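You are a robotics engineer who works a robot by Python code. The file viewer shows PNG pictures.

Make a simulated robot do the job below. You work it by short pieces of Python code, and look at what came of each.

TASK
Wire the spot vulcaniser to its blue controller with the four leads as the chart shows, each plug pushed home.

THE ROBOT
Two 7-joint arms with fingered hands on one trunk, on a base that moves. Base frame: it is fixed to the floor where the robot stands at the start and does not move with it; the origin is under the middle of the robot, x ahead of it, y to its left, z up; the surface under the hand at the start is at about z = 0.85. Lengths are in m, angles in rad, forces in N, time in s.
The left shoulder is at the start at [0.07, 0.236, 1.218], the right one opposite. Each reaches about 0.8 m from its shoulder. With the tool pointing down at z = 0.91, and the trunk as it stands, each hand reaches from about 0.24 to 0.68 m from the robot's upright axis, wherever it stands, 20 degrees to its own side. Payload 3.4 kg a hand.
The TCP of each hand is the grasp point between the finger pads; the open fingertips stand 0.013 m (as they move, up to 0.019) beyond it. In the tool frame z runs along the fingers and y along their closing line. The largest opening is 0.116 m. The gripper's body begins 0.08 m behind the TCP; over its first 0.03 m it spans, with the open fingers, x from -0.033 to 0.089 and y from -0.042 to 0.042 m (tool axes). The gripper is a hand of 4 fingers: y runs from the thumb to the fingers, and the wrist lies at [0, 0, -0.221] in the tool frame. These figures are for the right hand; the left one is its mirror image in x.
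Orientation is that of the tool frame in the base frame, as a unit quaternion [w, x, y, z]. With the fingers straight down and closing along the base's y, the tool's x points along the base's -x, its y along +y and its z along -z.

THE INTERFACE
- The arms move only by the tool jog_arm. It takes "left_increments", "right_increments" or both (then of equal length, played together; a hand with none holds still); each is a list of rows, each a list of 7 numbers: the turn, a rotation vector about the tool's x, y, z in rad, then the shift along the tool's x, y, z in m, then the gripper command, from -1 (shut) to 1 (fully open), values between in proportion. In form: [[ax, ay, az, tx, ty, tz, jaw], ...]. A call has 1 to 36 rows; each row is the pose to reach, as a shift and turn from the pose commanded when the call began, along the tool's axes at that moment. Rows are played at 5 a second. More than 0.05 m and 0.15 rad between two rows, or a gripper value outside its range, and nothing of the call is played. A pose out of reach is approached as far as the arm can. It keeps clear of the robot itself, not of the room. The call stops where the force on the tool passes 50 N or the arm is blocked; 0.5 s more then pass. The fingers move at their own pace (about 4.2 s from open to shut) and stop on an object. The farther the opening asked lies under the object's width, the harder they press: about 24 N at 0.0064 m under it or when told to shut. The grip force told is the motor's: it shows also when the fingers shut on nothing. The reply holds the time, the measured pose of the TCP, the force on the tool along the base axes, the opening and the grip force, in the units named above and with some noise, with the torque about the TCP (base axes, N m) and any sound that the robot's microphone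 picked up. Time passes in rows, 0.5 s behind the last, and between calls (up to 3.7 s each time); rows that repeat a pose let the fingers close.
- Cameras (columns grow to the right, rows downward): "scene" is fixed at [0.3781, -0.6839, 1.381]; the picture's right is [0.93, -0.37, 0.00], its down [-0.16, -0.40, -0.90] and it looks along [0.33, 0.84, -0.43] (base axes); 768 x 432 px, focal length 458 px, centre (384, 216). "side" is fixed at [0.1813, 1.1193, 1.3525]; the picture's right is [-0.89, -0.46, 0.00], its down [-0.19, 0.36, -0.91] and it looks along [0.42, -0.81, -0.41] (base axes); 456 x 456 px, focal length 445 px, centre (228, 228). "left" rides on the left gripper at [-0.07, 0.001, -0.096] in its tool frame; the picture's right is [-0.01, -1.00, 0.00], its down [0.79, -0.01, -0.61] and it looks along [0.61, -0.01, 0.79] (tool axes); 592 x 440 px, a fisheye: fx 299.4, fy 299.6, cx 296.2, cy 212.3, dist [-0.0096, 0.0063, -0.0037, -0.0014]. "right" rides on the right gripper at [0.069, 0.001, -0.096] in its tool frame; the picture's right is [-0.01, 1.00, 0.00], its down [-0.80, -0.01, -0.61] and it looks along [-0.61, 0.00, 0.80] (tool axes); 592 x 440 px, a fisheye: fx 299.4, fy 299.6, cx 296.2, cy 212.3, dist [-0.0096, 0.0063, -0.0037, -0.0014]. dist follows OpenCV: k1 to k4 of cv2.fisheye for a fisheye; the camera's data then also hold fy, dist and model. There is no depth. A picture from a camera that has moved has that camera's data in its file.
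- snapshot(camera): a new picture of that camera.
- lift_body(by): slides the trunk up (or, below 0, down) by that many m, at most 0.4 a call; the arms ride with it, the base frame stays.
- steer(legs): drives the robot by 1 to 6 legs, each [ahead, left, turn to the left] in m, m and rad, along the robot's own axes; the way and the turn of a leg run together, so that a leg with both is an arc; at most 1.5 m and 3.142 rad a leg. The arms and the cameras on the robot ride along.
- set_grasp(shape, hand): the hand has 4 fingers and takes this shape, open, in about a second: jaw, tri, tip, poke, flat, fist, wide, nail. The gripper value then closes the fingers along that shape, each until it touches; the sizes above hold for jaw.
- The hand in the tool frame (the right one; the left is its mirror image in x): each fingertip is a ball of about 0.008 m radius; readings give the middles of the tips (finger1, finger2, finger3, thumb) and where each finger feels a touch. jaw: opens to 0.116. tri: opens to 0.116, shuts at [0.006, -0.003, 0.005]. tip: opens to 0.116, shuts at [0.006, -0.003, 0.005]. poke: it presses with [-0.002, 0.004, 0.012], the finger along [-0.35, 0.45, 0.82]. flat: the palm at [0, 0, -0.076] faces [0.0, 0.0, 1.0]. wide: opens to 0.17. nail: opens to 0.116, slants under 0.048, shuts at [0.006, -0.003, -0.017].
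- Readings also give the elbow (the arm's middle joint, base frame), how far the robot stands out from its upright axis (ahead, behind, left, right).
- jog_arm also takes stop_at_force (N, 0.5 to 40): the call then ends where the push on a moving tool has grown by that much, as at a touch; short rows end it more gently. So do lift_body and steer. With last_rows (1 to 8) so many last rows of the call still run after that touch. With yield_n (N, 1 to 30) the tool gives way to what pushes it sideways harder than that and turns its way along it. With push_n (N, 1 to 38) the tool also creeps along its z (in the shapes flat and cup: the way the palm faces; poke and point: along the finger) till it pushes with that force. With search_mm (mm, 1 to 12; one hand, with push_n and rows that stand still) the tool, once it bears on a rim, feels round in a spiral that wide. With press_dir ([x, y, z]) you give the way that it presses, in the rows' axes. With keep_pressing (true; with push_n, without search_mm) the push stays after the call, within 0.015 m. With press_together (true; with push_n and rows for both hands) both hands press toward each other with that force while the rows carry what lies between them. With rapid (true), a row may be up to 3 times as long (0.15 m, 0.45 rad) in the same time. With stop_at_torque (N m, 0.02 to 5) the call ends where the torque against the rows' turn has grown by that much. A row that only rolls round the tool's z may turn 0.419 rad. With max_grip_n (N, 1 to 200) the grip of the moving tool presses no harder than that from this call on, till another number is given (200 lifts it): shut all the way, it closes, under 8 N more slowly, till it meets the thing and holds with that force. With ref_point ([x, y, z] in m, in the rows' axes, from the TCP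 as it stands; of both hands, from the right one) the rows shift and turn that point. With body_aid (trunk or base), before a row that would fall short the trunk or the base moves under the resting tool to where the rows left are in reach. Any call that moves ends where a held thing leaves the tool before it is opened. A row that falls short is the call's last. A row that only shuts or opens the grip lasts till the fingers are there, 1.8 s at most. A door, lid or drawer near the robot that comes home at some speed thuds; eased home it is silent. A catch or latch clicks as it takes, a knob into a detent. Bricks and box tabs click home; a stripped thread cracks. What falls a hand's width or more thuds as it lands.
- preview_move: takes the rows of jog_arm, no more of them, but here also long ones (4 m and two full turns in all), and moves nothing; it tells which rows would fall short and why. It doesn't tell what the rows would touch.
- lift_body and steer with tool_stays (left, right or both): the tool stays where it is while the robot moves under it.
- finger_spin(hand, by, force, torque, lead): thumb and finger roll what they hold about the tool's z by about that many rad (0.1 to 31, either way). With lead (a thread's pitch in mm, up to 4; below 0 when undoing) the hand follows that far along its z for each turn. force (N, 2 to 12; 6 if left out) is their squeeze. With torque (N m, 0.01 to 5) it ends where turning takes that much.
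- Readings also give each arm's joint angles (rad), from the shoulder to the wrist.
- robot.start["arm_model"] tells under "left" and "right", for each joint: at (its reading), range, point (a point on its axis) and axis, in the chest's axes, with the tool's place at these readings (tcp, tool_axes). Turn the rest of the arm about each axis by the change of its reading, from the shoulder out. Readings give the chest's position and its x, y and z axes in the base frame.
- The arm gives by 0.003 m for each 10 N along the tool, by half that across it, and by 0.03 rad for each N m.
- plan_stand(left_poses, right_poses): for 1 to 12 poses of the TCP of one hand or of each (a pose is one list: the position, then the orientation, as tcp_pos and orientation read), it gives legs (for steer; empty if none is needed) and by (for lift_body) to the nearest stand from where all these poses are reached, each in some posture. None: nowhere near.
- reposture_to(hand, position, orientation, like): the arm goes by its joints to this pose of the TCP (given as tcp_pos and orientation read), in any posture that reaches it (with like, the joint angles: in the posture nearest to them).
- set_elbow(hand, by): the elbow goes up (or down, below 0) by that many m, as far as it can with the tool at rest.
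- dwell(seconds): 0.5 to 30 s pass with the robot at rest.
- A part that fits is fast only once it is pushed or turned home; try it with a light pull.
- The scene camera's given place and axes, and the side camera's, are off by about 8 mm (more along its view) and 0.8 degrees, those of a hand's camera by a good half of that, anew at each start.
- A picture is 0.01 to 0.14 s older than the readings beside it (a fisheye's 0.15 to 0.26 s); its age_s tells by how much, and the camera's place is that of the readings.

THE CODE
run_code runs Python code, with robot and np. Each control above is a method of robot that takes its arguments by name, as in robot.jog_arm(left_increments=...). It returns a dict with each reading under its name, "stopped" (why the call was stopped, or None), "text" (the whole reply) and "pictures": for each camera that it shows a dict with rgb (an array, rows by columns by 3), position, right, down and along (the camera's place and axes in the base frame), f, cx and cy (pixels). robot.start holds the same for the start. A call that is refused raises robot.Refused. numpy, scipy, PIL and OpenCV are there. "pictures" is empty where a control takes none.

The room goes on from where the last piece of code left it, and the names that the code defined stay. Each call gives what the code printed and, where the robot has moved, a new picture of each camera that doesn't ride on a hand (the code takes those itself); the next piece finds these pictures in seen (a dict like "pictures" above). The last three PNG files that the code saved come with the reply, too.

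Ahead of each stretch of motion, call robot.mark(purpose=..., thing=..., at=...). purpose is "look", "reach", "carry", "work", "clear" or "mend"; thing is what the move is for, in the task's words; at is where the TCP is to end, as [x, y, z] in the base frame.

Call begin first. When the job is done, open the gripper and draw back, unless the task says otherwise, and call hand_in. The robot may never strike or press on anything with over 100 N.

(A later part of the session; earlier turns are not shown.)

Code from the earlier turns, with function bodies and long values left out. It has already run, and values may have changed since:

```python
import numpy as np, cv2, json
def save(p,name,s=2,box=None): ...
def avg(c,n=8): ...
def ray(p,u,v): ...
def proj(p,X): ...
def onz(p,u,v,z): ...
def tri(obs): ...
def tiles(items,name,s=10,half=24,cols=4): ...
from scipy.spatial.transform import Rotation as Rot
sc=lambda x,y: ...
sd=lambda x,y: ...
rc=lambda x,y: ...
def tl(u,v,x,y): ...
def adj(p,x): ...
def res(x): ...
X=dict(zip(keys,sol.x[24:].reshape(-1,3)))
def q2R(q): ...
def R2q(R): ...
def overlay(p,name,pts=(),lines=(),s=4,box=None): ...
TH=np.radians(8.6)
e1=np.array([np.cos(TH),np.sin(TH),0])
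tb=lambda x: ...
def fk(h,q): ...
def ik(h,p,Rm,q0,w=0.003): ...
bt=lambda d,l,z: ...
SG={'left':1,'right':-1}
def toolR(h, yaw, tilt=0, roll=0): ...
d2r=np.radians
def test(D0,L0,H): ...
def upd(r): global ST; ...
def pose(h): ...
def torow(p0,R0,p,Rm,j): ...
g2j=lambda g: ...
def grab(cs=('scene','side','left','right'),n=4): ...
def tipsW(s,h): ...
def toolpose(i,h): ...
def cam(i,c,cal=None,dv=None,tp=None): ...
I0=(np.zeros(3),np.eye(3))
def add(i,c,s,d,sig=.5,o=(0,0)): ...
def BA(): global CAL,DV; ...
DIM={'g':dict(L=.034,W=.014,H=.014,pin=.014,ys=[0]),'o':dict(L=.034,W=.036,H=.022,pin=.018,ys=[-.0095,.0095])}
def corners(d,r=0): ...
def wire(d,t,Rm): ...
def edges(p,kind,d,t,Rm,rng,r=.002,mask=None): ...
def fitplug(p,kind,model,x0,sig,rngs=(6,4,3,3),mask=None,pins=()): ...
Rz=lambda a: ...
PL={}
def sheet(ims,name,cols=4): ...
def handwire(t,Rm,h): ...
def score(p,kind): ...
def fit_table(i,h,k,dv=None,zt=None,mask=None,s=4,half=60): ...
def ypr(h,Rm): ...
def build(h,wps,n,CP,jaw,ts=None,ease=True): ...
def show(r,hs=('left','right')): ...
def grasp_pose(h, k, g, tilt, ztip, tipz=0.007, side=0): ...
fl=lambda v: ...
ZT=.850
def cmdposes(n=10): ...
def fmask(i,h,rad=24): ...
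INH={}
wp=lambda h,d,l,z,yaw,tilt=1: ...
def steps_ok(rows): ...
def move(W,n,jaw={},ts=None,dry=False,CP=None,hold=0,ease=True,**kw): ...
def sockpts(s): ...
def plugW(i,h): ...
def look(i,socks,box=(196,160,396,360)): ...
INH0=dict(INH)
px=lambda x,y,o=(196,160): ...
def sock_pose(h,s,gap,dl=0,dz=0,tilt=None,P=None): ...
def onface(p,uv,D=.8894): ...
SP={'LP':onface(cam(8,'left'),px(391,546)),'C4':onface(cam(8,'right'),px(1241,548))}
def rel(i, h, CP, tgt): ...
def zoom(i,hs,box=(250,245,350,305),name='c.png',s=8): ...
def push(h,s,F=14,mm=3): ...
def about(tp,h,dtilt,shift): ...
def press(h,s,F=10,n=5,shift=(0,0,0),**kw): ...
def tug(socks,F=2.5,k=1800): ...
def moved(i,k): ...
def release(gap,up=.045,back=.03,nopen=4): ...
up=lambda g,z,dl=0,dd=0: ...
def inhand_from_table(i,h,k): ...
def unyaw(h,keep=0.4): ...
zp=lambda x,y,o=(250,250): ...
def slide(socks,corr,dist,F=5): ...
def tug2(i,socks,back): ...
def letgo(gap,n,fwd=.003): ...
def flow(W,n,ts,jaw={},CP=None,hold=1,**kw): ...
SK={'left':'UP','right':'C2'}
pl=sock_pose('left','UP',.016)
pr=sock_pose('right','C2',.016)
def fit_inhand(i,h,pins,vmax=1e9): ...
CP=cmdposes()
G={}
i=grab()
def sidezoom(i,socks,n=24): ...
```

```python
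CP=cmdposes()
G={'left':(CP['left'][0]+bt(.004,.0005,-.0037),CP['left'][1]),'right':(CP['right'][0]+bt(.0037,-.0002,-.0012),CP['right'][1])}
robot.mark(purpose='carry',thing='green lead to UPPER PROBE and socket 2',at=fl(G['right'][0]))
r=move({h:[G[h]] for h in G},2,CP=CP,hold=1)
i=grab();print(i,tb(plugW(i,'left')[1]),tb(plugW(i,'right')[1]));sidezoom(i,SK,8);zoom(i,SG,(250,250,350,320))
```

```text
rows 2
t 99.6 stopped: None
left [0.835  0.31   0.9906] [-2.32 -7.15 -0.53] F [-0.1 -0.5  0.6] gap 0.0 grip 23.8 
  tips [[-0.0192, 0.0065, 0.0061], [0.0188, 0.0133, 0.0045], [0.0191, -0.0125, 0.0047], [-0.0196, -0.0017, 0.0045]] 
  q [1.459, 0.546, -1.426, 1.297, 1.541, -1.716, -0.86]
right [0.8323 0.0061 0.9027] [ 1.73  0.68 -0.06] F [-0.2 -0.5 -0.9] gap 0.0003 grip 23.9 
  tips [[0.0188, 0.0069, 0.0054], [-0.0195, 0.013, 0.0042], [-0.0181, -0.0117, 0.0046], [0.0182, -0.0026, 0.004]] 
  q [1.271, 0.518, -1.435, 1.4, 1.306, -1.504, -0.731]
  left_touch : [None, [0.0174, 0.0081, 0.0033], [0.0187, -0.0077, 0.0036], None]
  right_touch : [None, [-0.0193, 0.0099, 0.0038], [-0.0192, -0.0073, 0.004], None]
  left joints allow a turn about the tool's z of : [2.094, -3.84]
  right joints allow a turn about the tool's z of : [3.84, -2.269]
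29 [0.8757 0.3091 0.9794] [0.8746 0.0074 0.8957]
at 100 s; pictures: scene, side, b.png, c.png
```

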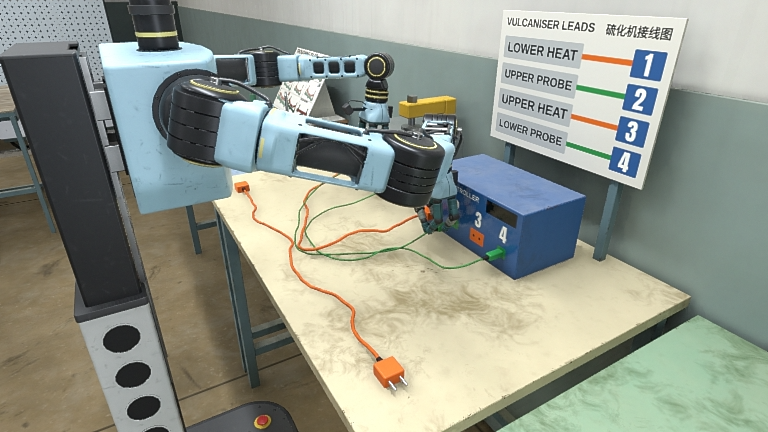

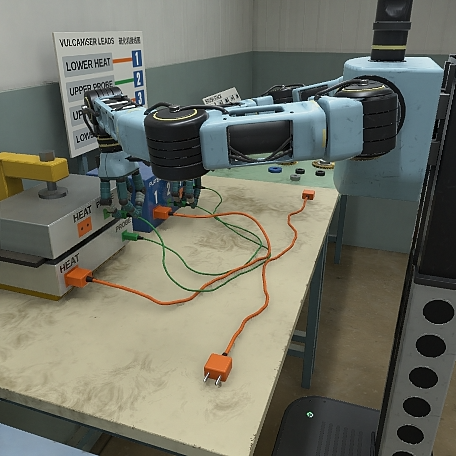

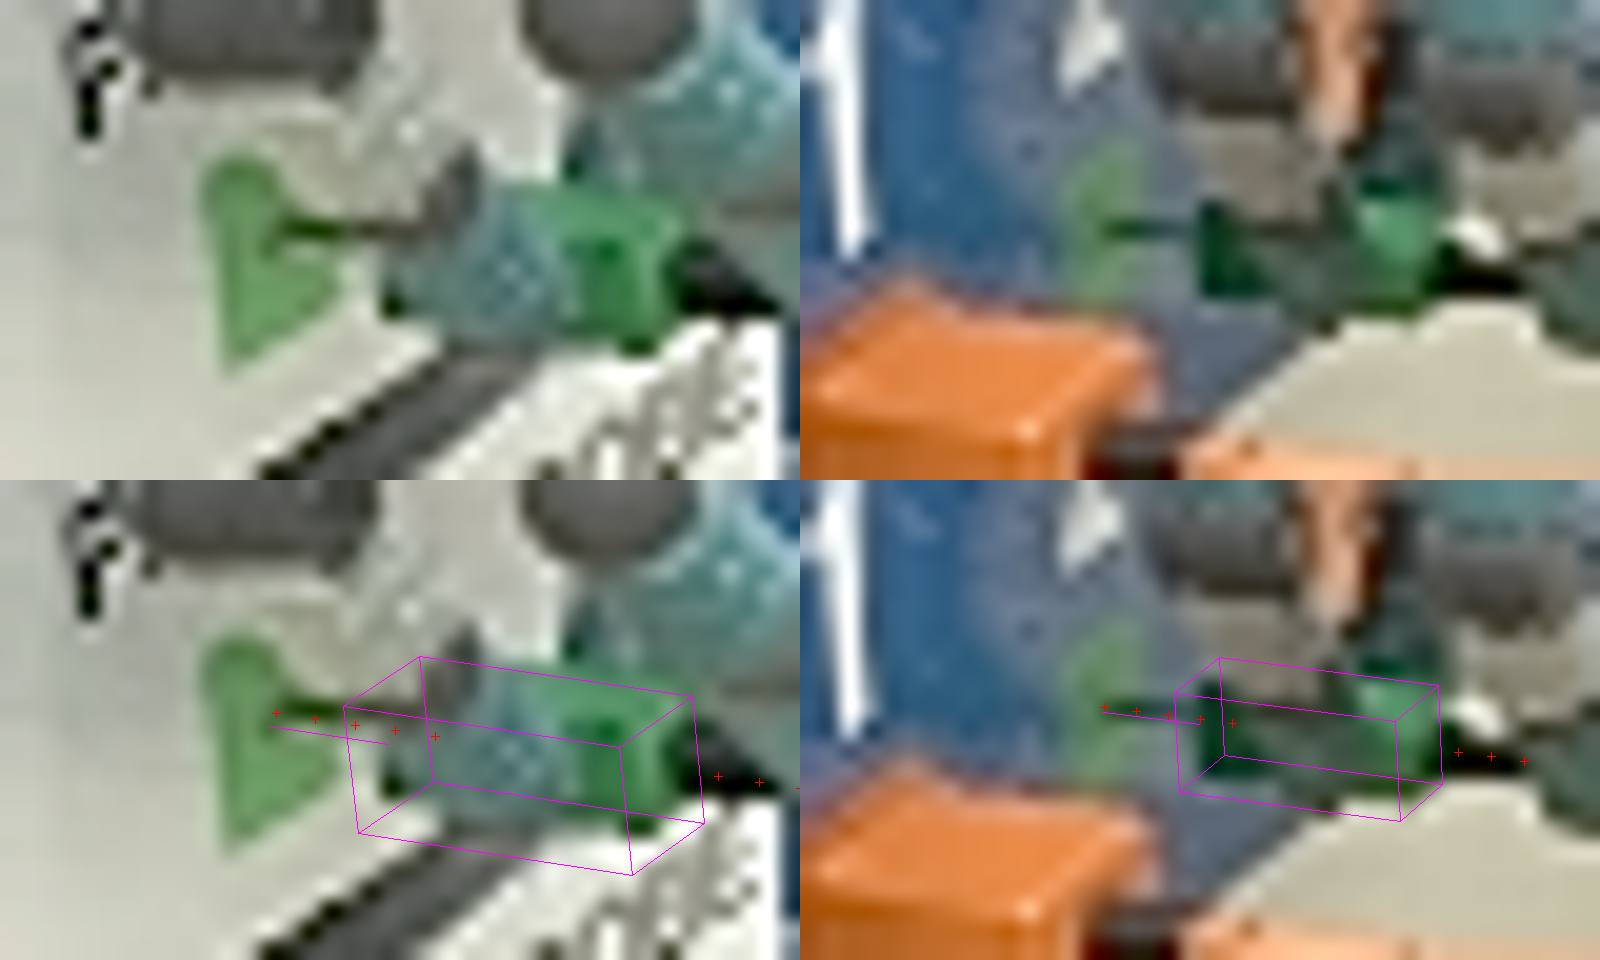

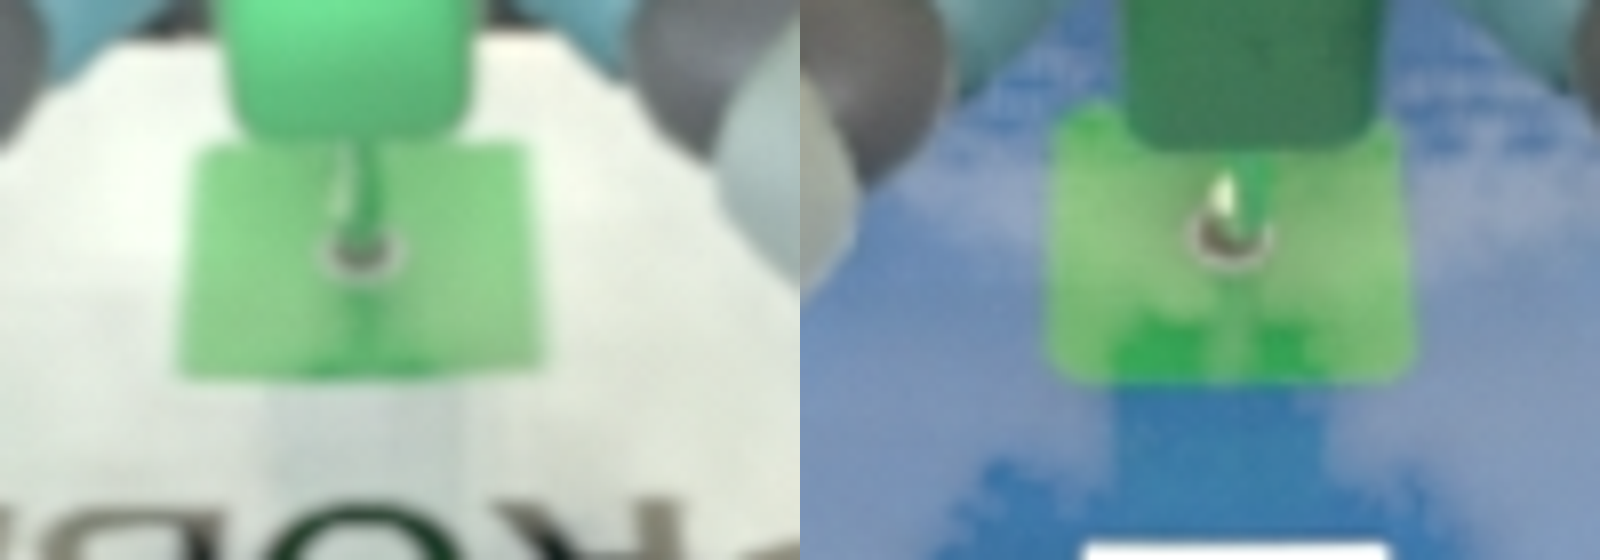

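```python
d0={h:tb(pose(h)[0])[0] for h in SG}
r=slide(SK,{'left':(0,-.0006),'right':(-.0008,-.0002)},.010)
adv={h:tb(pose(h)[0])[0]-d0[h] for h in SG};print(adv)
if min(adv.values())>.0055:
    r=press('left','UP',14,13)
    r=press('right','C2',14,13)
i=grab();print(i,tb(plugW(i,'left')[1]),tb(plugW(i,'right')[1]));look(i,SK);zoom(i,SG,(250,230,350,300))
```

```text
rows 5
t 101.2 stopped: None
left [0.8444 0.3105 0.9897] [-2.32 -7.26 -0.52] F [-2.8  0.1  0.2] gap 0.0 grip 23.6 
  tips [[-0.0192, 0.0065, 0.0061], [0.0188, 0.0133, 0.0045], [0.0191, -0.0125, 0.0047], [-0.0196, -0.0017, 0.0045]] 
  q [1.463, 0.511, -1.428, 1.225, 1.536, -1.716, -0.895]
right [0.842  0.0041 0.9026] [ 1.73  0.46 -0.04] F [-3.3 -0.4 -0.6] gap 0.0003 grip 24.2 
  tips [[0.0188, 0.0069, 0.0054], [-0.0195, 0.013, 0.0042], [-0.0181, -0.0117, 0.0046], [0.0182, -0.0026, 0.004]] 
  q [1.276, 0.489, -1.429, 1.332, 1.309, -1.504, -0.768]
  left_touch : [None, [0.0177, 0.0078, 0.004], [0.0184, -0.0074, 0.0033], None]
  right_touch : [None, [-0.0195, 0.0081, 0.0034], [-0.019, -0.0075, 0.0047], None]
  left joints allow a turn about the tool's z of : [2.094, -3.84]
  right joints allow a turn about the tool's z of : [3.84, -2.094]
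{'left': np.float64(0.00938067585817548), 'right': np.float64(0.00971392050064357)}
t 104.1 stopped: None
left [0.8496 0.3091 0.991 ] [-2.43 -7.38 -0.52] F [-8.   0.3  0.1] gap 0.0 grip 24.4 
  tips [[-0.0192, 0.0065, 0.0061], [0.0188, 0.0133, 0.0045], [0.0191, -0.0125, 0.0047], [-0.0196, -0.0017, 0.0045]] 
  q [1.466, 0.483, -1.428, 1.169, 1.531, -1.719, -0.925]
  left_mean force : [-7.66, -0.81, 0.39]
  left_touch : [None, [0.018, 0.0085, 0.0039], [0.0188, -0.0082, 0.004], None]
  right_mean force : [-1.23, 0.17, -2.05]
  right_touch : [None, [-0.0191, 0.0096, 0.0046], [-0.0192, -0.0072, 0.0041], None]
  left joints allow a turn about the tool's z of : [1.92, -3.84]
  heard : snap
t 107.1 stopped: None
right [0.8489 0.0054 0.9039] [ 1.61  0.23 -0.02] F [-10.4   1.6  -0.5] gap 0.0009 grip 23.4 
  tips [[0.0188, 0.0069, 0.0054], [-0.0195, 0.013, 0.0042], [-0.0181, -0.0117, 0.0046], [0.0181, -0.0021, 0.0031]] 
  q [1.279, 0.457, -1.428, 1.267, 1.314, -1.504, -0.803]
  left_mean force : [-5.63, -0.68, -0.72]
  left_touch : [None, [0.0187, 0.0078, 0.0043], [0.0191, -0.0084, 0.0049], None]
  right_mean force : [-8.24, -0.42, -1.71]
  right_touch : [None, [-0.0191, 0.0095, 0.0045], [-0.0185, -0.0076, 0.0037], None]
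  right joints allow a turn about the tool's z of : [3.84, -2.094]
  heard : snap
30 [0.8906 0.3088 0.9791] [0.891  0.0069 0.8958]
at 107 s; pictures: scene, side, a.png, b.png, c.png
```

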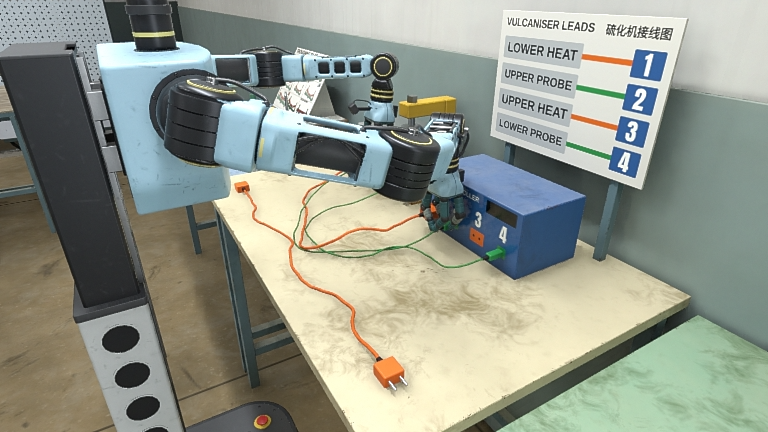

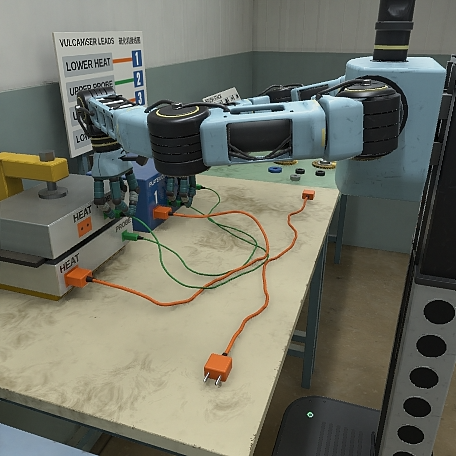

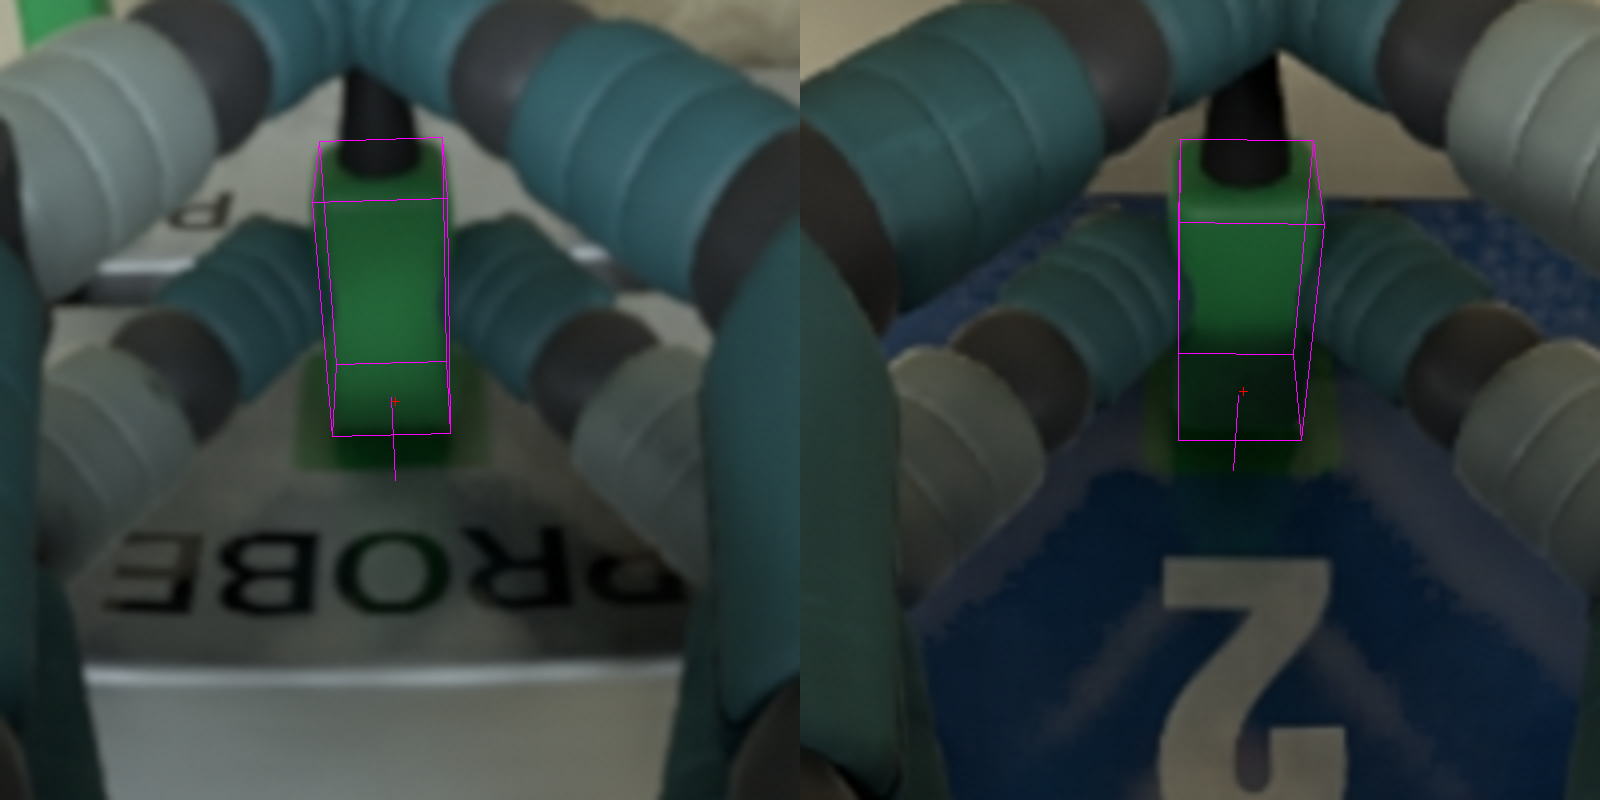

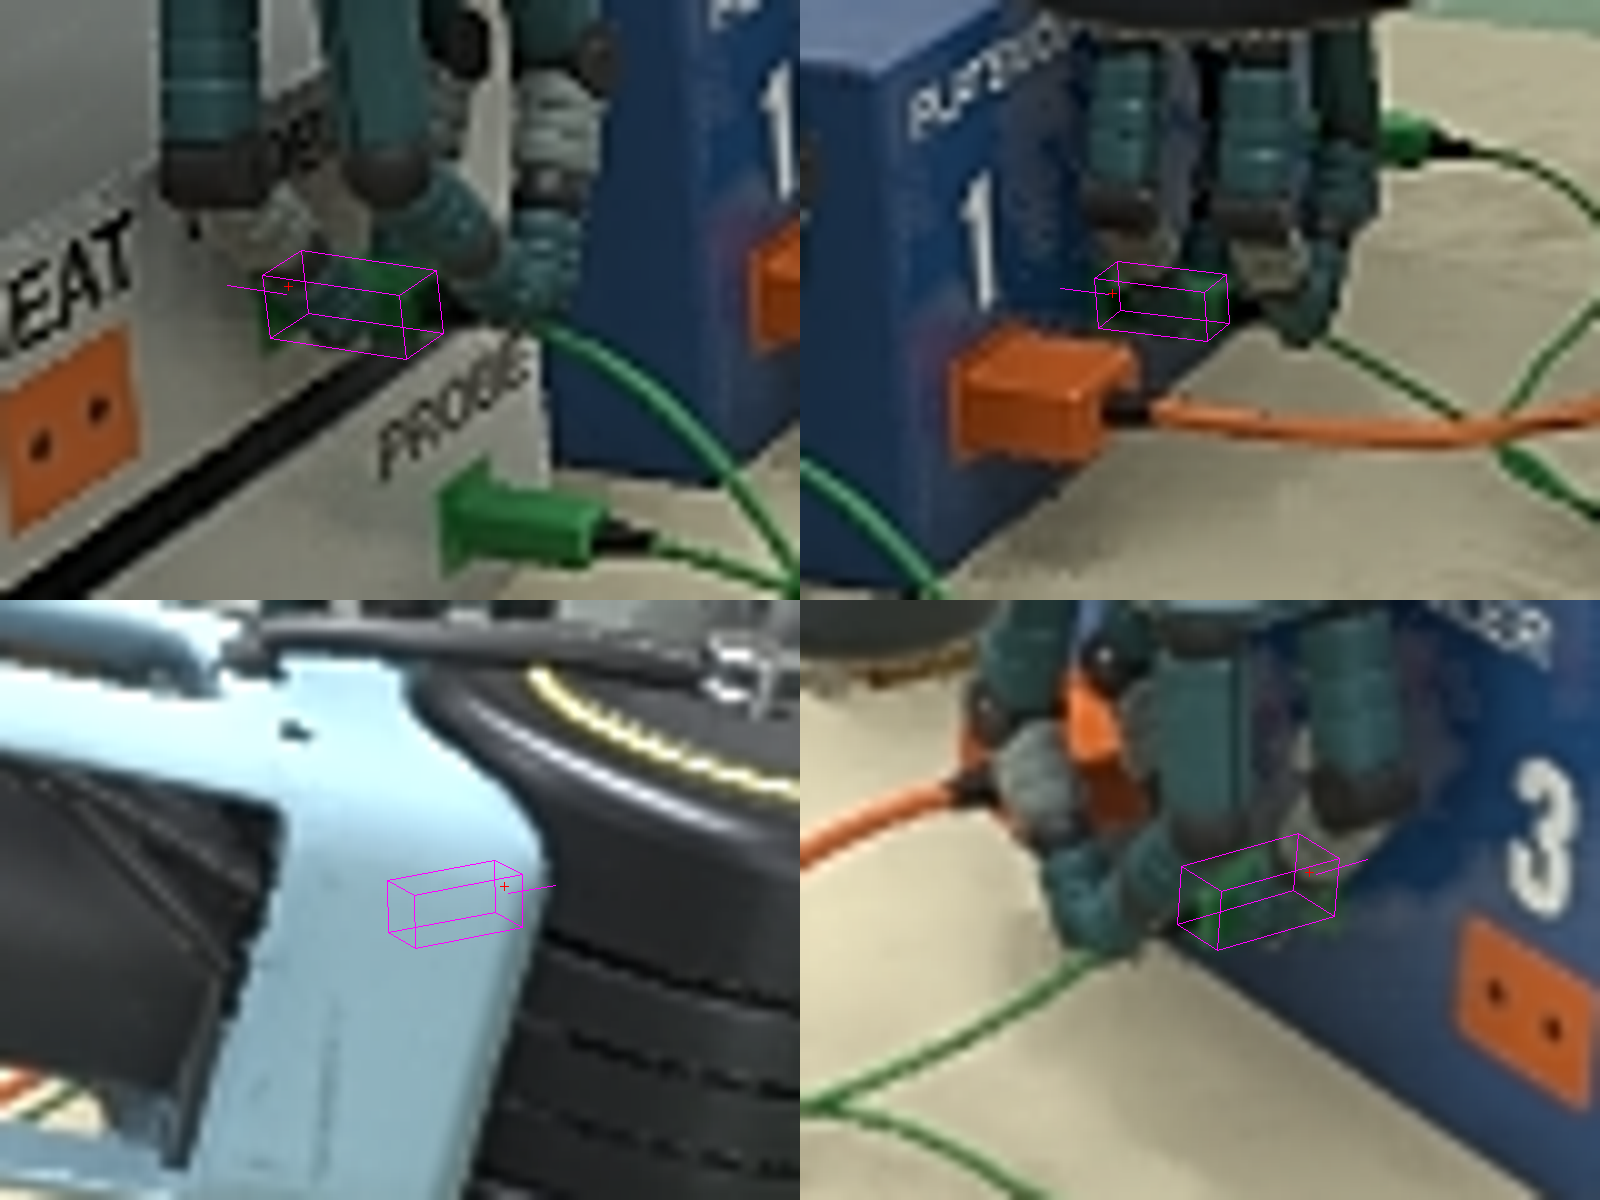

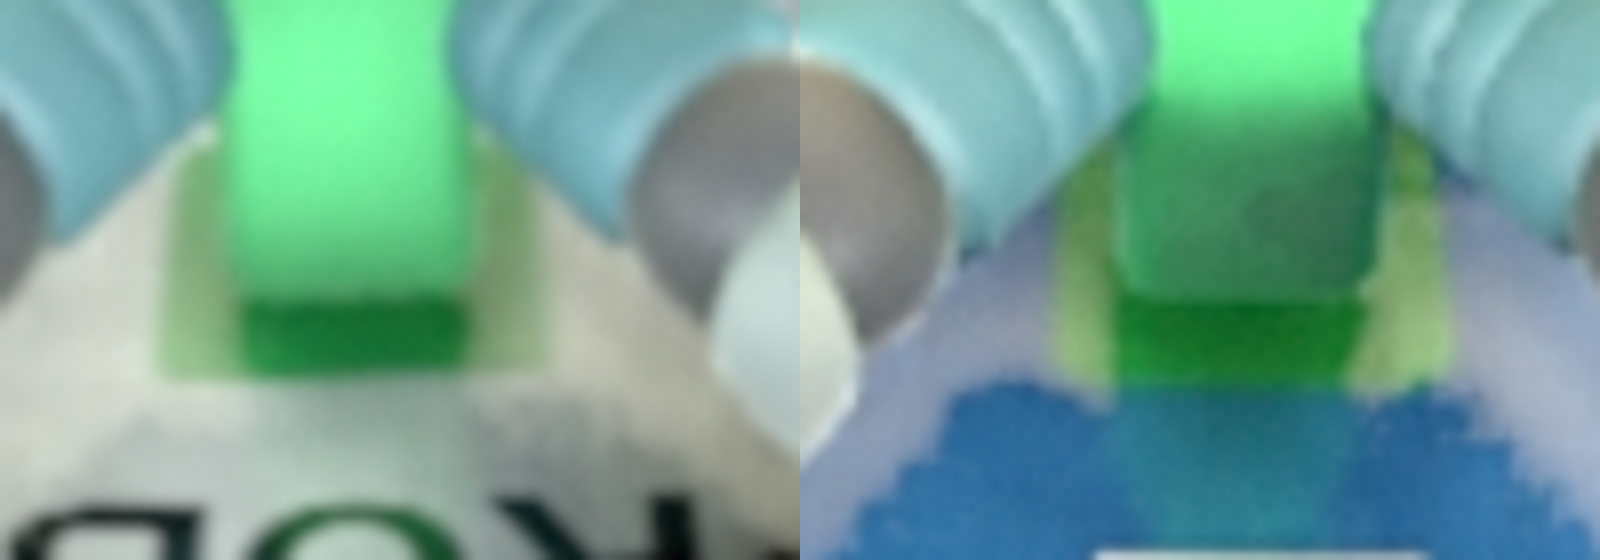

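```python
r=tug2(30,SK,.0035)
i=grab();print(i,tb(plugW(i,'left')[1]),tb(plugW(i,'right')[1]));zoom(i,SG,(250,230,350,300))
print([moved(i,k) for k in ['AL','AR']])
PL['AL']=np.r_[bt(.538,.5615,0)[:2],TH+d2r(89.5)];PL['AR']=np.r_[bt(.5378,-.282,0)[:2],TH-d2r(89.7)]
gl=grasp_pose('left','AL',.024,4,ZT+.0145,.005);gr=grasp_pose('right','AR',.023,3.5,ZT+.0145,.005)
CP=cmdposes()
WA=lambda CP:{'left':[up(CP['left'],.035,0,-.028),wp('left',.70,.42,1.01,38,0),up(gl,.055,-.006,.012),up(gl,.028),gl],
        'right':[up(CP['right'],.04,0,-.025),wp('right',.70,-.12,.965,-38,2),up(gr,.055,.006,.012),up(gr,.028),gr]}
print(robot.preview_move(**{h+'_increments':[torow(*CP[h],p,Rm,0) for p,Rm in w] for h,w in WA(CP).items()})['text'])
```

```text
left cmd [0.8538 0.3105 0.9899] est [0.8506 0.3094 0.9907] [-4.569  -0.1181 -1.1   ]
right cmd [0.8524 0.0052 0.9035] est [0.8488 0.0056 0.9035] [-10.3819   1.5701  -0.5   ]
rows 3
t 108.4 stopped: None
left [0.8485 0.3091 0.9895] [-2.2  -7.03 -0.53] F [ 4.9  1.5 -0.8] gap 0.0 grip 24.3 
  tips [[-0.0192, 0.0065, 0.0061], [0.0188, 0.0133, 0.0045], [0.0191, -0.0125, 0.0047], [-0.0196, -0.0017, 0.0045]] 
  q [1.463, 0.506, -1.422, 1.216, 1.529, -1.717, -0.897]
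right [0.848  0.0052 0.9022] [ 1.5   0.33 -0.14] F [ 3.5 -0.2 -1.3] gap 0.0009 grip 24.3 
  tips [[0.0188, 0.0069, 0.0054], [-0.0195, 0.013, 0.0042], [-0.0181, -0.0117, 0.0046], [0.0181, -0.0021, 0.0031]] 
  q [1.278, 0.482, -1.426, 1.318, 1.306, -1.504, -0.773]
  left_mean force : [3.76, 1.6, -0.69]
  left_touch : [None, [0.0182, 0.0077, 0.0031], [0.0196, -0.0081, 0.0044], None]
  right_mean force : [1.88, 0.89, -0.45]
  right_touch : [None, [-0.0185, 0.0089, 0.0041], [-0.0192, -0.007, 0.0043], None]
  left joints allow a turn about the tool's z of : [2.094, -3.84]
  right joints allow a turn about the tool's z of : [3.84, -2.094]
31 [0.89   0.3085 0.978 ] [0.8903 0.0066 0.8951]
[0.998, 0.998]
every row is in reach
left fingertips at the last pose, as now bent (base frame): [[0.461, 0.593, 0.861], [0.461, 0.631, 0.866], [0.436, 0.628, 0.865], [0.452, 0.592, 0.863]]
right fingertips at the last pose, as now bent (base frame): [[0.574, -0.155, 0.862], [0.586, -0.191, 0.865], [0.561, -0.195, 0.865], [0.565, -0.157, 0.864]]
at 108 s; pictures: scene, side, c.png
```

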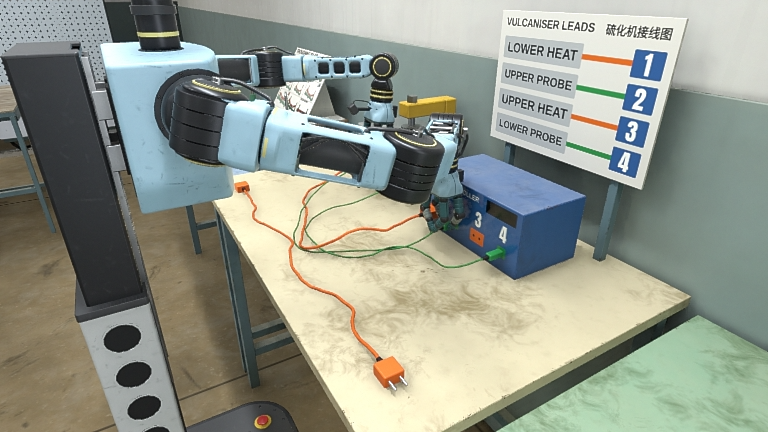

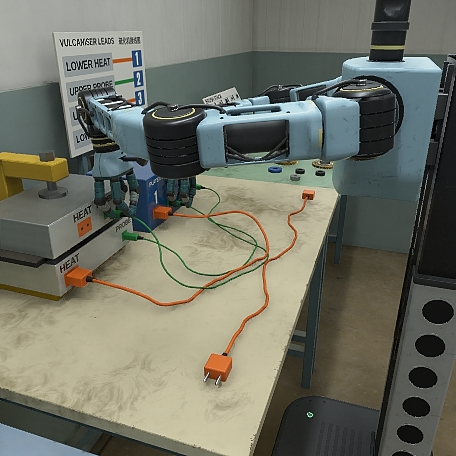

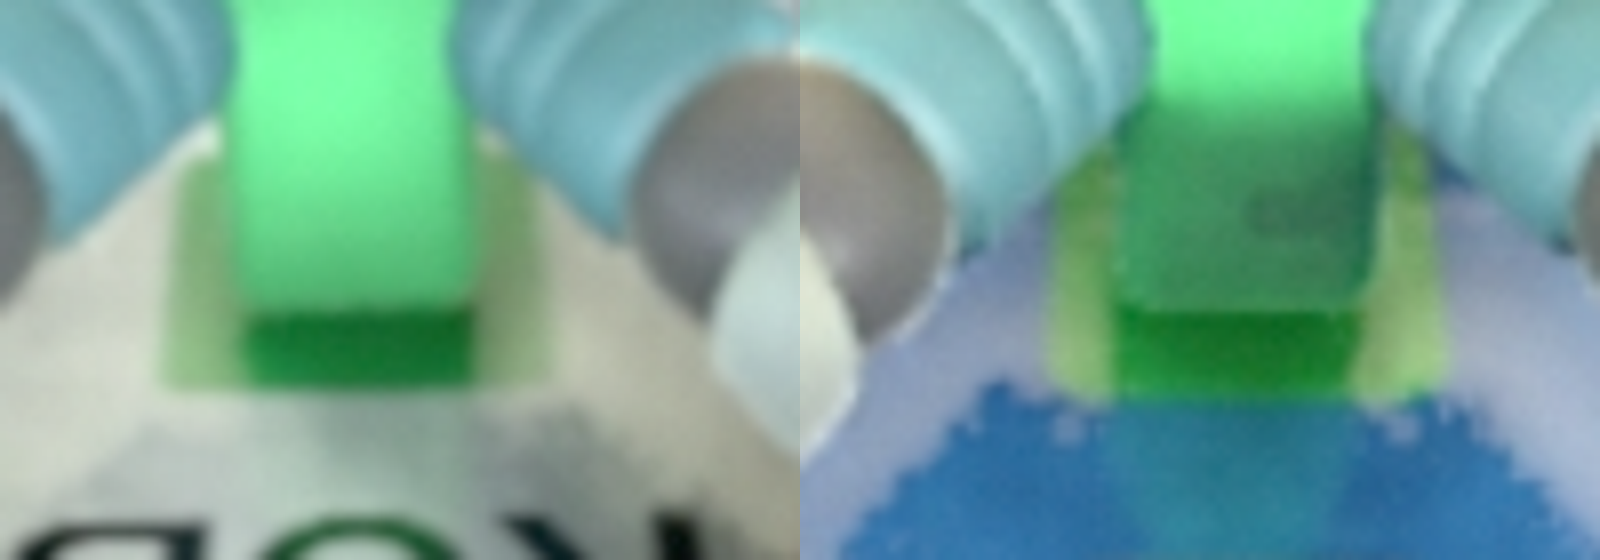

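```python
r=letgo(.03,4,.0015)
assert all(min(abs(t[1]) for t in r[h+'_fingertips'])>.018 for h in SG)
CP=cmdposes()
robot.mark(purpose='reach',thing='second orange lead, both plugs',at=fl(gr[0]))
js=[g2j(.03)]*3+[g2j(.054)]
r=flow(WA(CP),17,ts=[0,.16,.45,.78,.9,1],hold=2,CP=CP,jaw={'left':js,'right':js})
i=grab();print(i)
ims=[]
for h,k in [('left','AL'),('right','AR')]:
    PL[k],im=fit_table(i,h,k,half=100,mask=fmask(i,h));ims.append(im)
sheet(ims,'a.png')
```

```text
t 109.6 stopped: None
left [0.8476 0.3097 0.99  ] [-2.43 -7.26 -0.53] F [ 0.   0.8 -0.6] gap 0.0302 grip 0.1 
  tips [[-0.0191, 0.0231, 0.0046], [0.0191, 0.0239, 0.0055], [0.0196, -0.0234, 0.0044], [-0.0192, -0.0229, 0.0055]] 
  q [1.464, 0.501, -1.422, 1.208, 1.531, -1.719, -0.904]
right [0.8465 0.0061 0.9045] [ 1.5   0.68 -0.06] F [-0.5 -0.2  0.2] gap 0.0304 grip 0.1 
  tips [[0.0187, 0.0237, 0.0049], [-0.0184, 0.024, 0.0045], [-0.0188, -0.0231, 0.0036], [0.0183, -0.0232, 0.0051]] 
  q [1.278, 0.476, -1.424, 1.307, 1.306, -1.504, -0.78]
  left_mean force : [1.09, 0.16, 0.31]
  right_mean force : [0.32, 0.17, -0.52]
  left joints allow a turn about the tool's z of : [2.094, -3.84]
  right joints allow a turn about the tool's z of : [3.84, -2.094]
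rows 22
t 114.7 stopped: None
left [0.539  0.5344 0.868 ] [89.5   4.    0.29] F [0.5 0.2 0.4] gap 0.0539 grip 0.0 
  tips [[-0.0181, 0.0347, 0.004], [0.0187, 0.0344, 0.0051], [0.0188, -0.0351, 0.0055], [-0.0192, -0.0353, 0.0057]] 
  q [1.096, 1.916, -1.735, 2.426, 1.122, -1.1, 0.621]
right [ 0.5364 -0.2577  0.8686] [-89.84   3.57  -0.11] F [ 0.1  0.6 -0.2] gap 0.0535 grip 0.0 
  tips [[0.0192, 0.0358, 0.0048], [-0.0195, 0.0354, 0.0055], [-0.0183, -0.035, 0.0041], [0.0179, -0.0349, 0.0049]] 
  q [0.967, 1.923, -1.62, 2.414, 1.155, -1.052, 0.611]
  left_mean force : [-0.21, 0.19, -0.6]
  right_mean force : [0.15, 0.33, -0.1]
  left joints allow a turn about the tool's z of : [3.665, -2.443]
  right joints allow a turn about the tool's z of : [2.443, -3.665]
32
AL [0.5391 0.5621 0.    ] 90.1 159 0.2
AR [ 0.5368 -0.2833  0.    ] -90.1 168 0.36
at 115 s; pictures: scene, side, a.png
```

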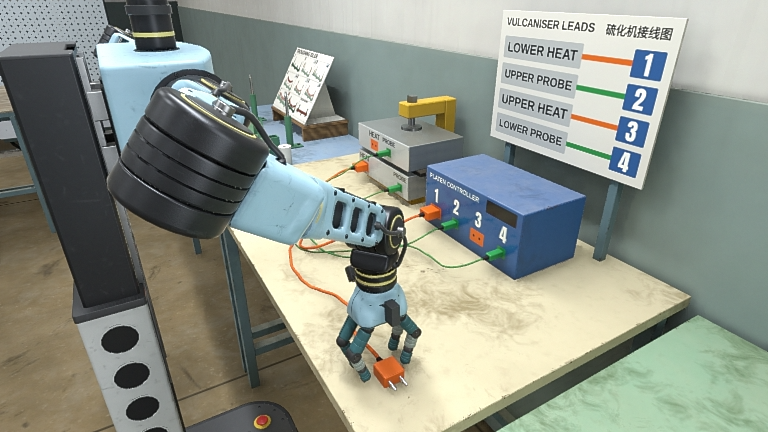

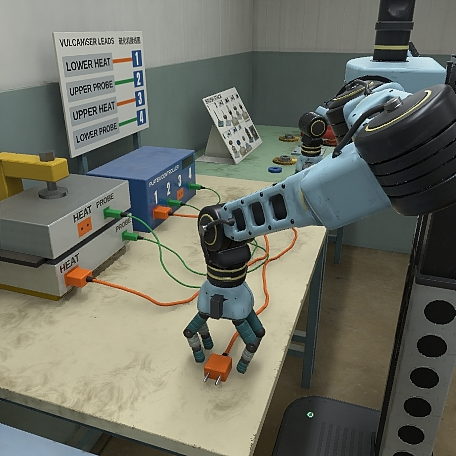

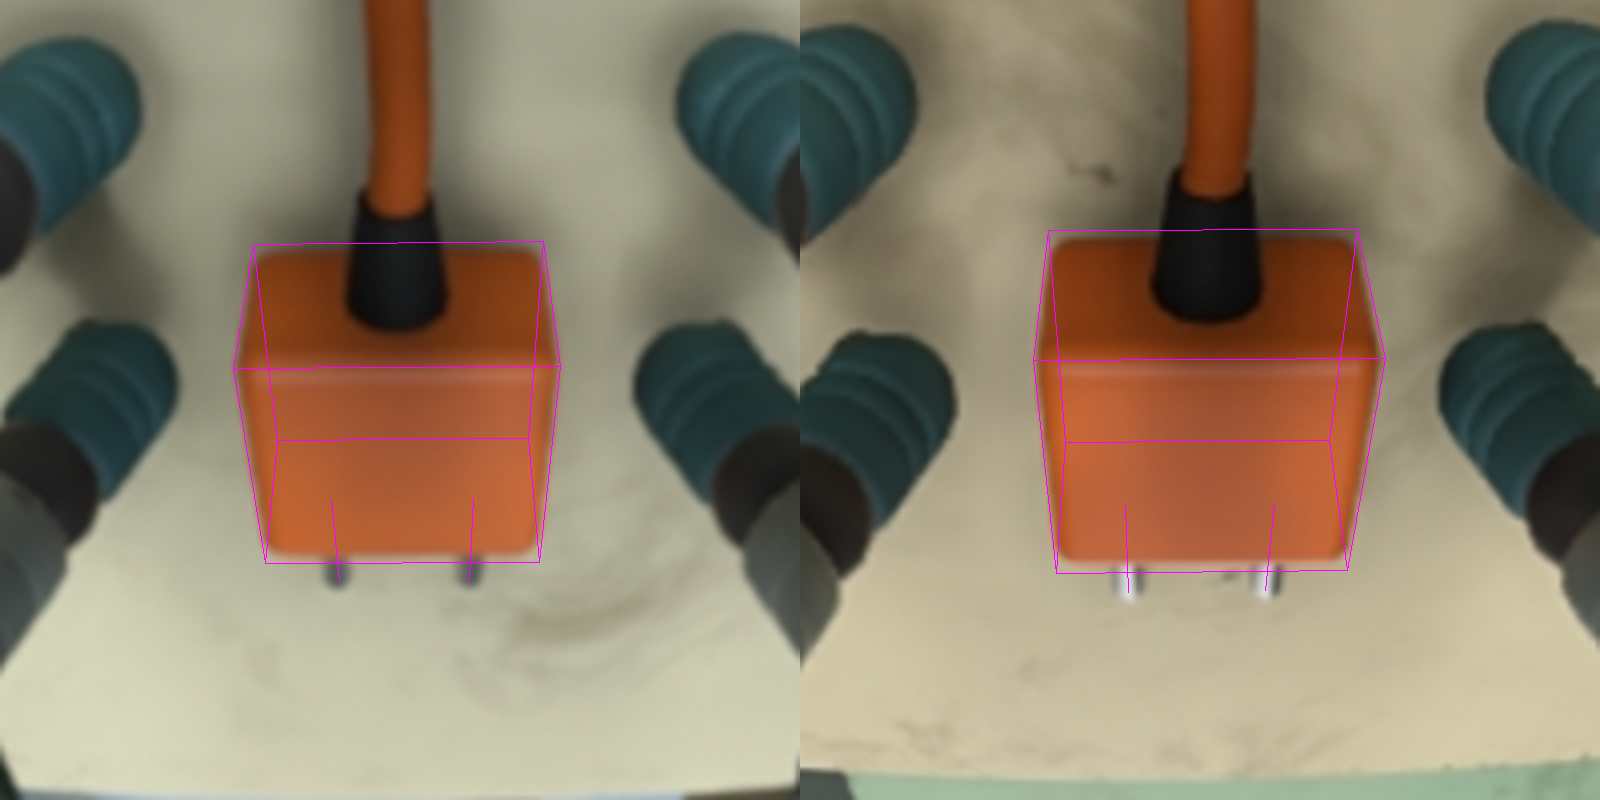

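```python
CP=cmdposes()
gl=rel(32,'left',CP,grasp_pose('left','AL',.025,4,ZT+.0135,.005));gr=rel(32,'right',CP,grasp_pose('right','AR',.024,3.5,ZT+.0133,.005))
for h,g in [('left',gl),('right',gr)]: print(h,tb(g[0]-CP[h][0]))
robot.mark(purpose='reach',thing='second orange lead, both plugs',at=fl(gr[0]))
r=move({'left':[gl],'right':[gr]},2,CP=CP,hold=7,jaw={'left':-1,'right':-1})
i=grab();print(i);IG=i
sheet([inhand_from_table(i,'left','AL'),inhand_from_table(i,'right','AR')],'g.png')
assert all(r[h+'_touch'][1] and r[h+'_touch'][2] and r[h+'_finger_force']>12 for h in SG)
unyaw('left',.5);unyaw('right',.4)
SK={'left':'UH','right':'C3'}
pl=sock_pose('left','UH',.013,dz=-.0015);pr=sock_pose('right','C3',.013,dz=-.001);print(tb(pl[0]),ypr('left',pl[1]),tb(pr[0]),ypr('right',pr[1]))
robot.mark(purpose='carry',thing='orange lead to UPPER HEAT and socket 3',at=fl(pr[0]))
r=flow({'left':[wp('left',.555,.527,.91,83,4),wp('left',.63,.47,.975,50,4),wp('left',.70,.41,.995,16,4),wp('left',.762,.391,.99,0,4),pl],
        'right':[wp('right',.553,-.25,.91,-83,3.5),wp('right',.63,-.18,.955,-50,3.5),wp('right',.70,-.10,.955,-16,3.5),wp('right',.765,-.071,.92,0,3.5),pr]},21,ts=[0,.16,.41,.65,.84,1],hold=2)
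i=grab();print(i);look(i,SK);sidezoom(i,SK,6);zoom(i,SG,(250,250,350,320))
```

```text
left [ 0.0005  0.0011 -0.001 ]
right [ 0.0007 -0.0002 -0.0016]
rows 2
t 117.0 stopped: None
left [0.538  0.5356 0.8675] [90.08  3.92  0.19] F [-0.4  0.2 -0.7] gap 0.0073 grip 24.2 
  tips [[-0.0189, 0.013, 0.0053], [0.0189, 0.0237, 0.0032], [0.0192, -0.024, 0.0033], [-0.0192, -0.0071, 0.0064]] 
  q [1.096, 1.918, -1.735, 2.421, 1.126, -1.098, 0.623]
right [ 0.5369 -0.2582  0.8677] [-89.84   3.57  -0.11] F [-0.1  0.3  0.3] gap 0.0058 grip 24.4 
  tips [[0.0189, 0.0126, 0.0058], [-0.0184, 0.0247, 0.0056], [-0.019, -0.0236, 0.0057], [0.0185, -0.0074, 0.0056]] 
  q [0.967, 1.916, -1.621, 2.409, 1.152, -1.051, 0.614]
  left_mean force : [-0.1, 0.15, 0.14]
  left_touch : [None, [0.0181, 0.0174, 0.0043], [0.0187, -0.0184, 0.0045], None]
  right_mean force : [0.01, 0.05, 0.34]
  right_touch : [None, [-0.018, 0.018, 0.0048], [-0.0194, -0.018, 0.0047], None]
  left joints allow a turn about the tool's z of : [3.665, -2.443]
  right joints allow a turn about the tool's z of : [2.443, -3.665]
33
AL [0.5368 0.5626 0.    ] 95.4 94 0.28
left face in tool [ 0.0438 -0.0026  0.0095] axis [ 0.9934 -0.0935  0.0671]
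AR [ 0.5364 -0.2842  0.    ] -91.3 107 0.65
right face in tool [-0.044  -0.0009  0.0089] axis [-0.9978 -0.0254  0.0619]
left [ 0.9967 -0.0466  0.0671]
right [-0.998  -0.0102  0.0619]
[0.813  0.3888 0.9864] [-2.68  3.84  0.2 ] [ 0.8126 -0.0681  0.9017] [ 0.59  3.55 -0.09]
rows 23
t 122.4 stopped: None
left [0.8121 0.3886 0.9866] [-2.65  3.92  0.37] F [ 0.2  0.4 -0.5] gap 0.008 grip 24.1 
  tips [[-0.019, 0.0118, 0.0046], [0.0188, 0.0227, 0.0042], [0.0189, -0.0234, 0.004], [-0.0192, -0.0071, 0.0064]] 
  q [1.407, 0.92, -1.395, 1.693, 1.428, -1.58, -0.855]
right [ 0.8135 -0.0684  0.9002] [ 0.82  3.32 -0.16] F [0.2 0.4 0.1] gap 0.0067 grip 24.2 
  tips [[0.0196, 0.0112, 0.0064], [-0.0189, 0.0228, 0.0054], [-0.0183, -0.0233, 0.0044], [0.0187, -0.0081, 0.0065]] 
  q [1.218, 0.782, -1.398, 1.607, 1.274, -1.461, -0.768]
  left_mean force : [0.4, -0.35, -0.44]
  left_touch : [None, [0.0179, 0.0183, 0.0047], [0.0186, -0.0177, 0.004], None]
  right_mean force : [0.17, -0.25, -0.49]
  right_touch : [None, [-0.0178, 0.0184, 0.0051], [-0.019, -0.0183, 0.0047], None]
  left joints allow a turn about the tool's z of : [2.094, -3.84]
  right joints allow a turn about the tool's z of : [3.84, -2.269]
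34
at 122 s; pictures: scene, side, a.png, b.png, c.png
```

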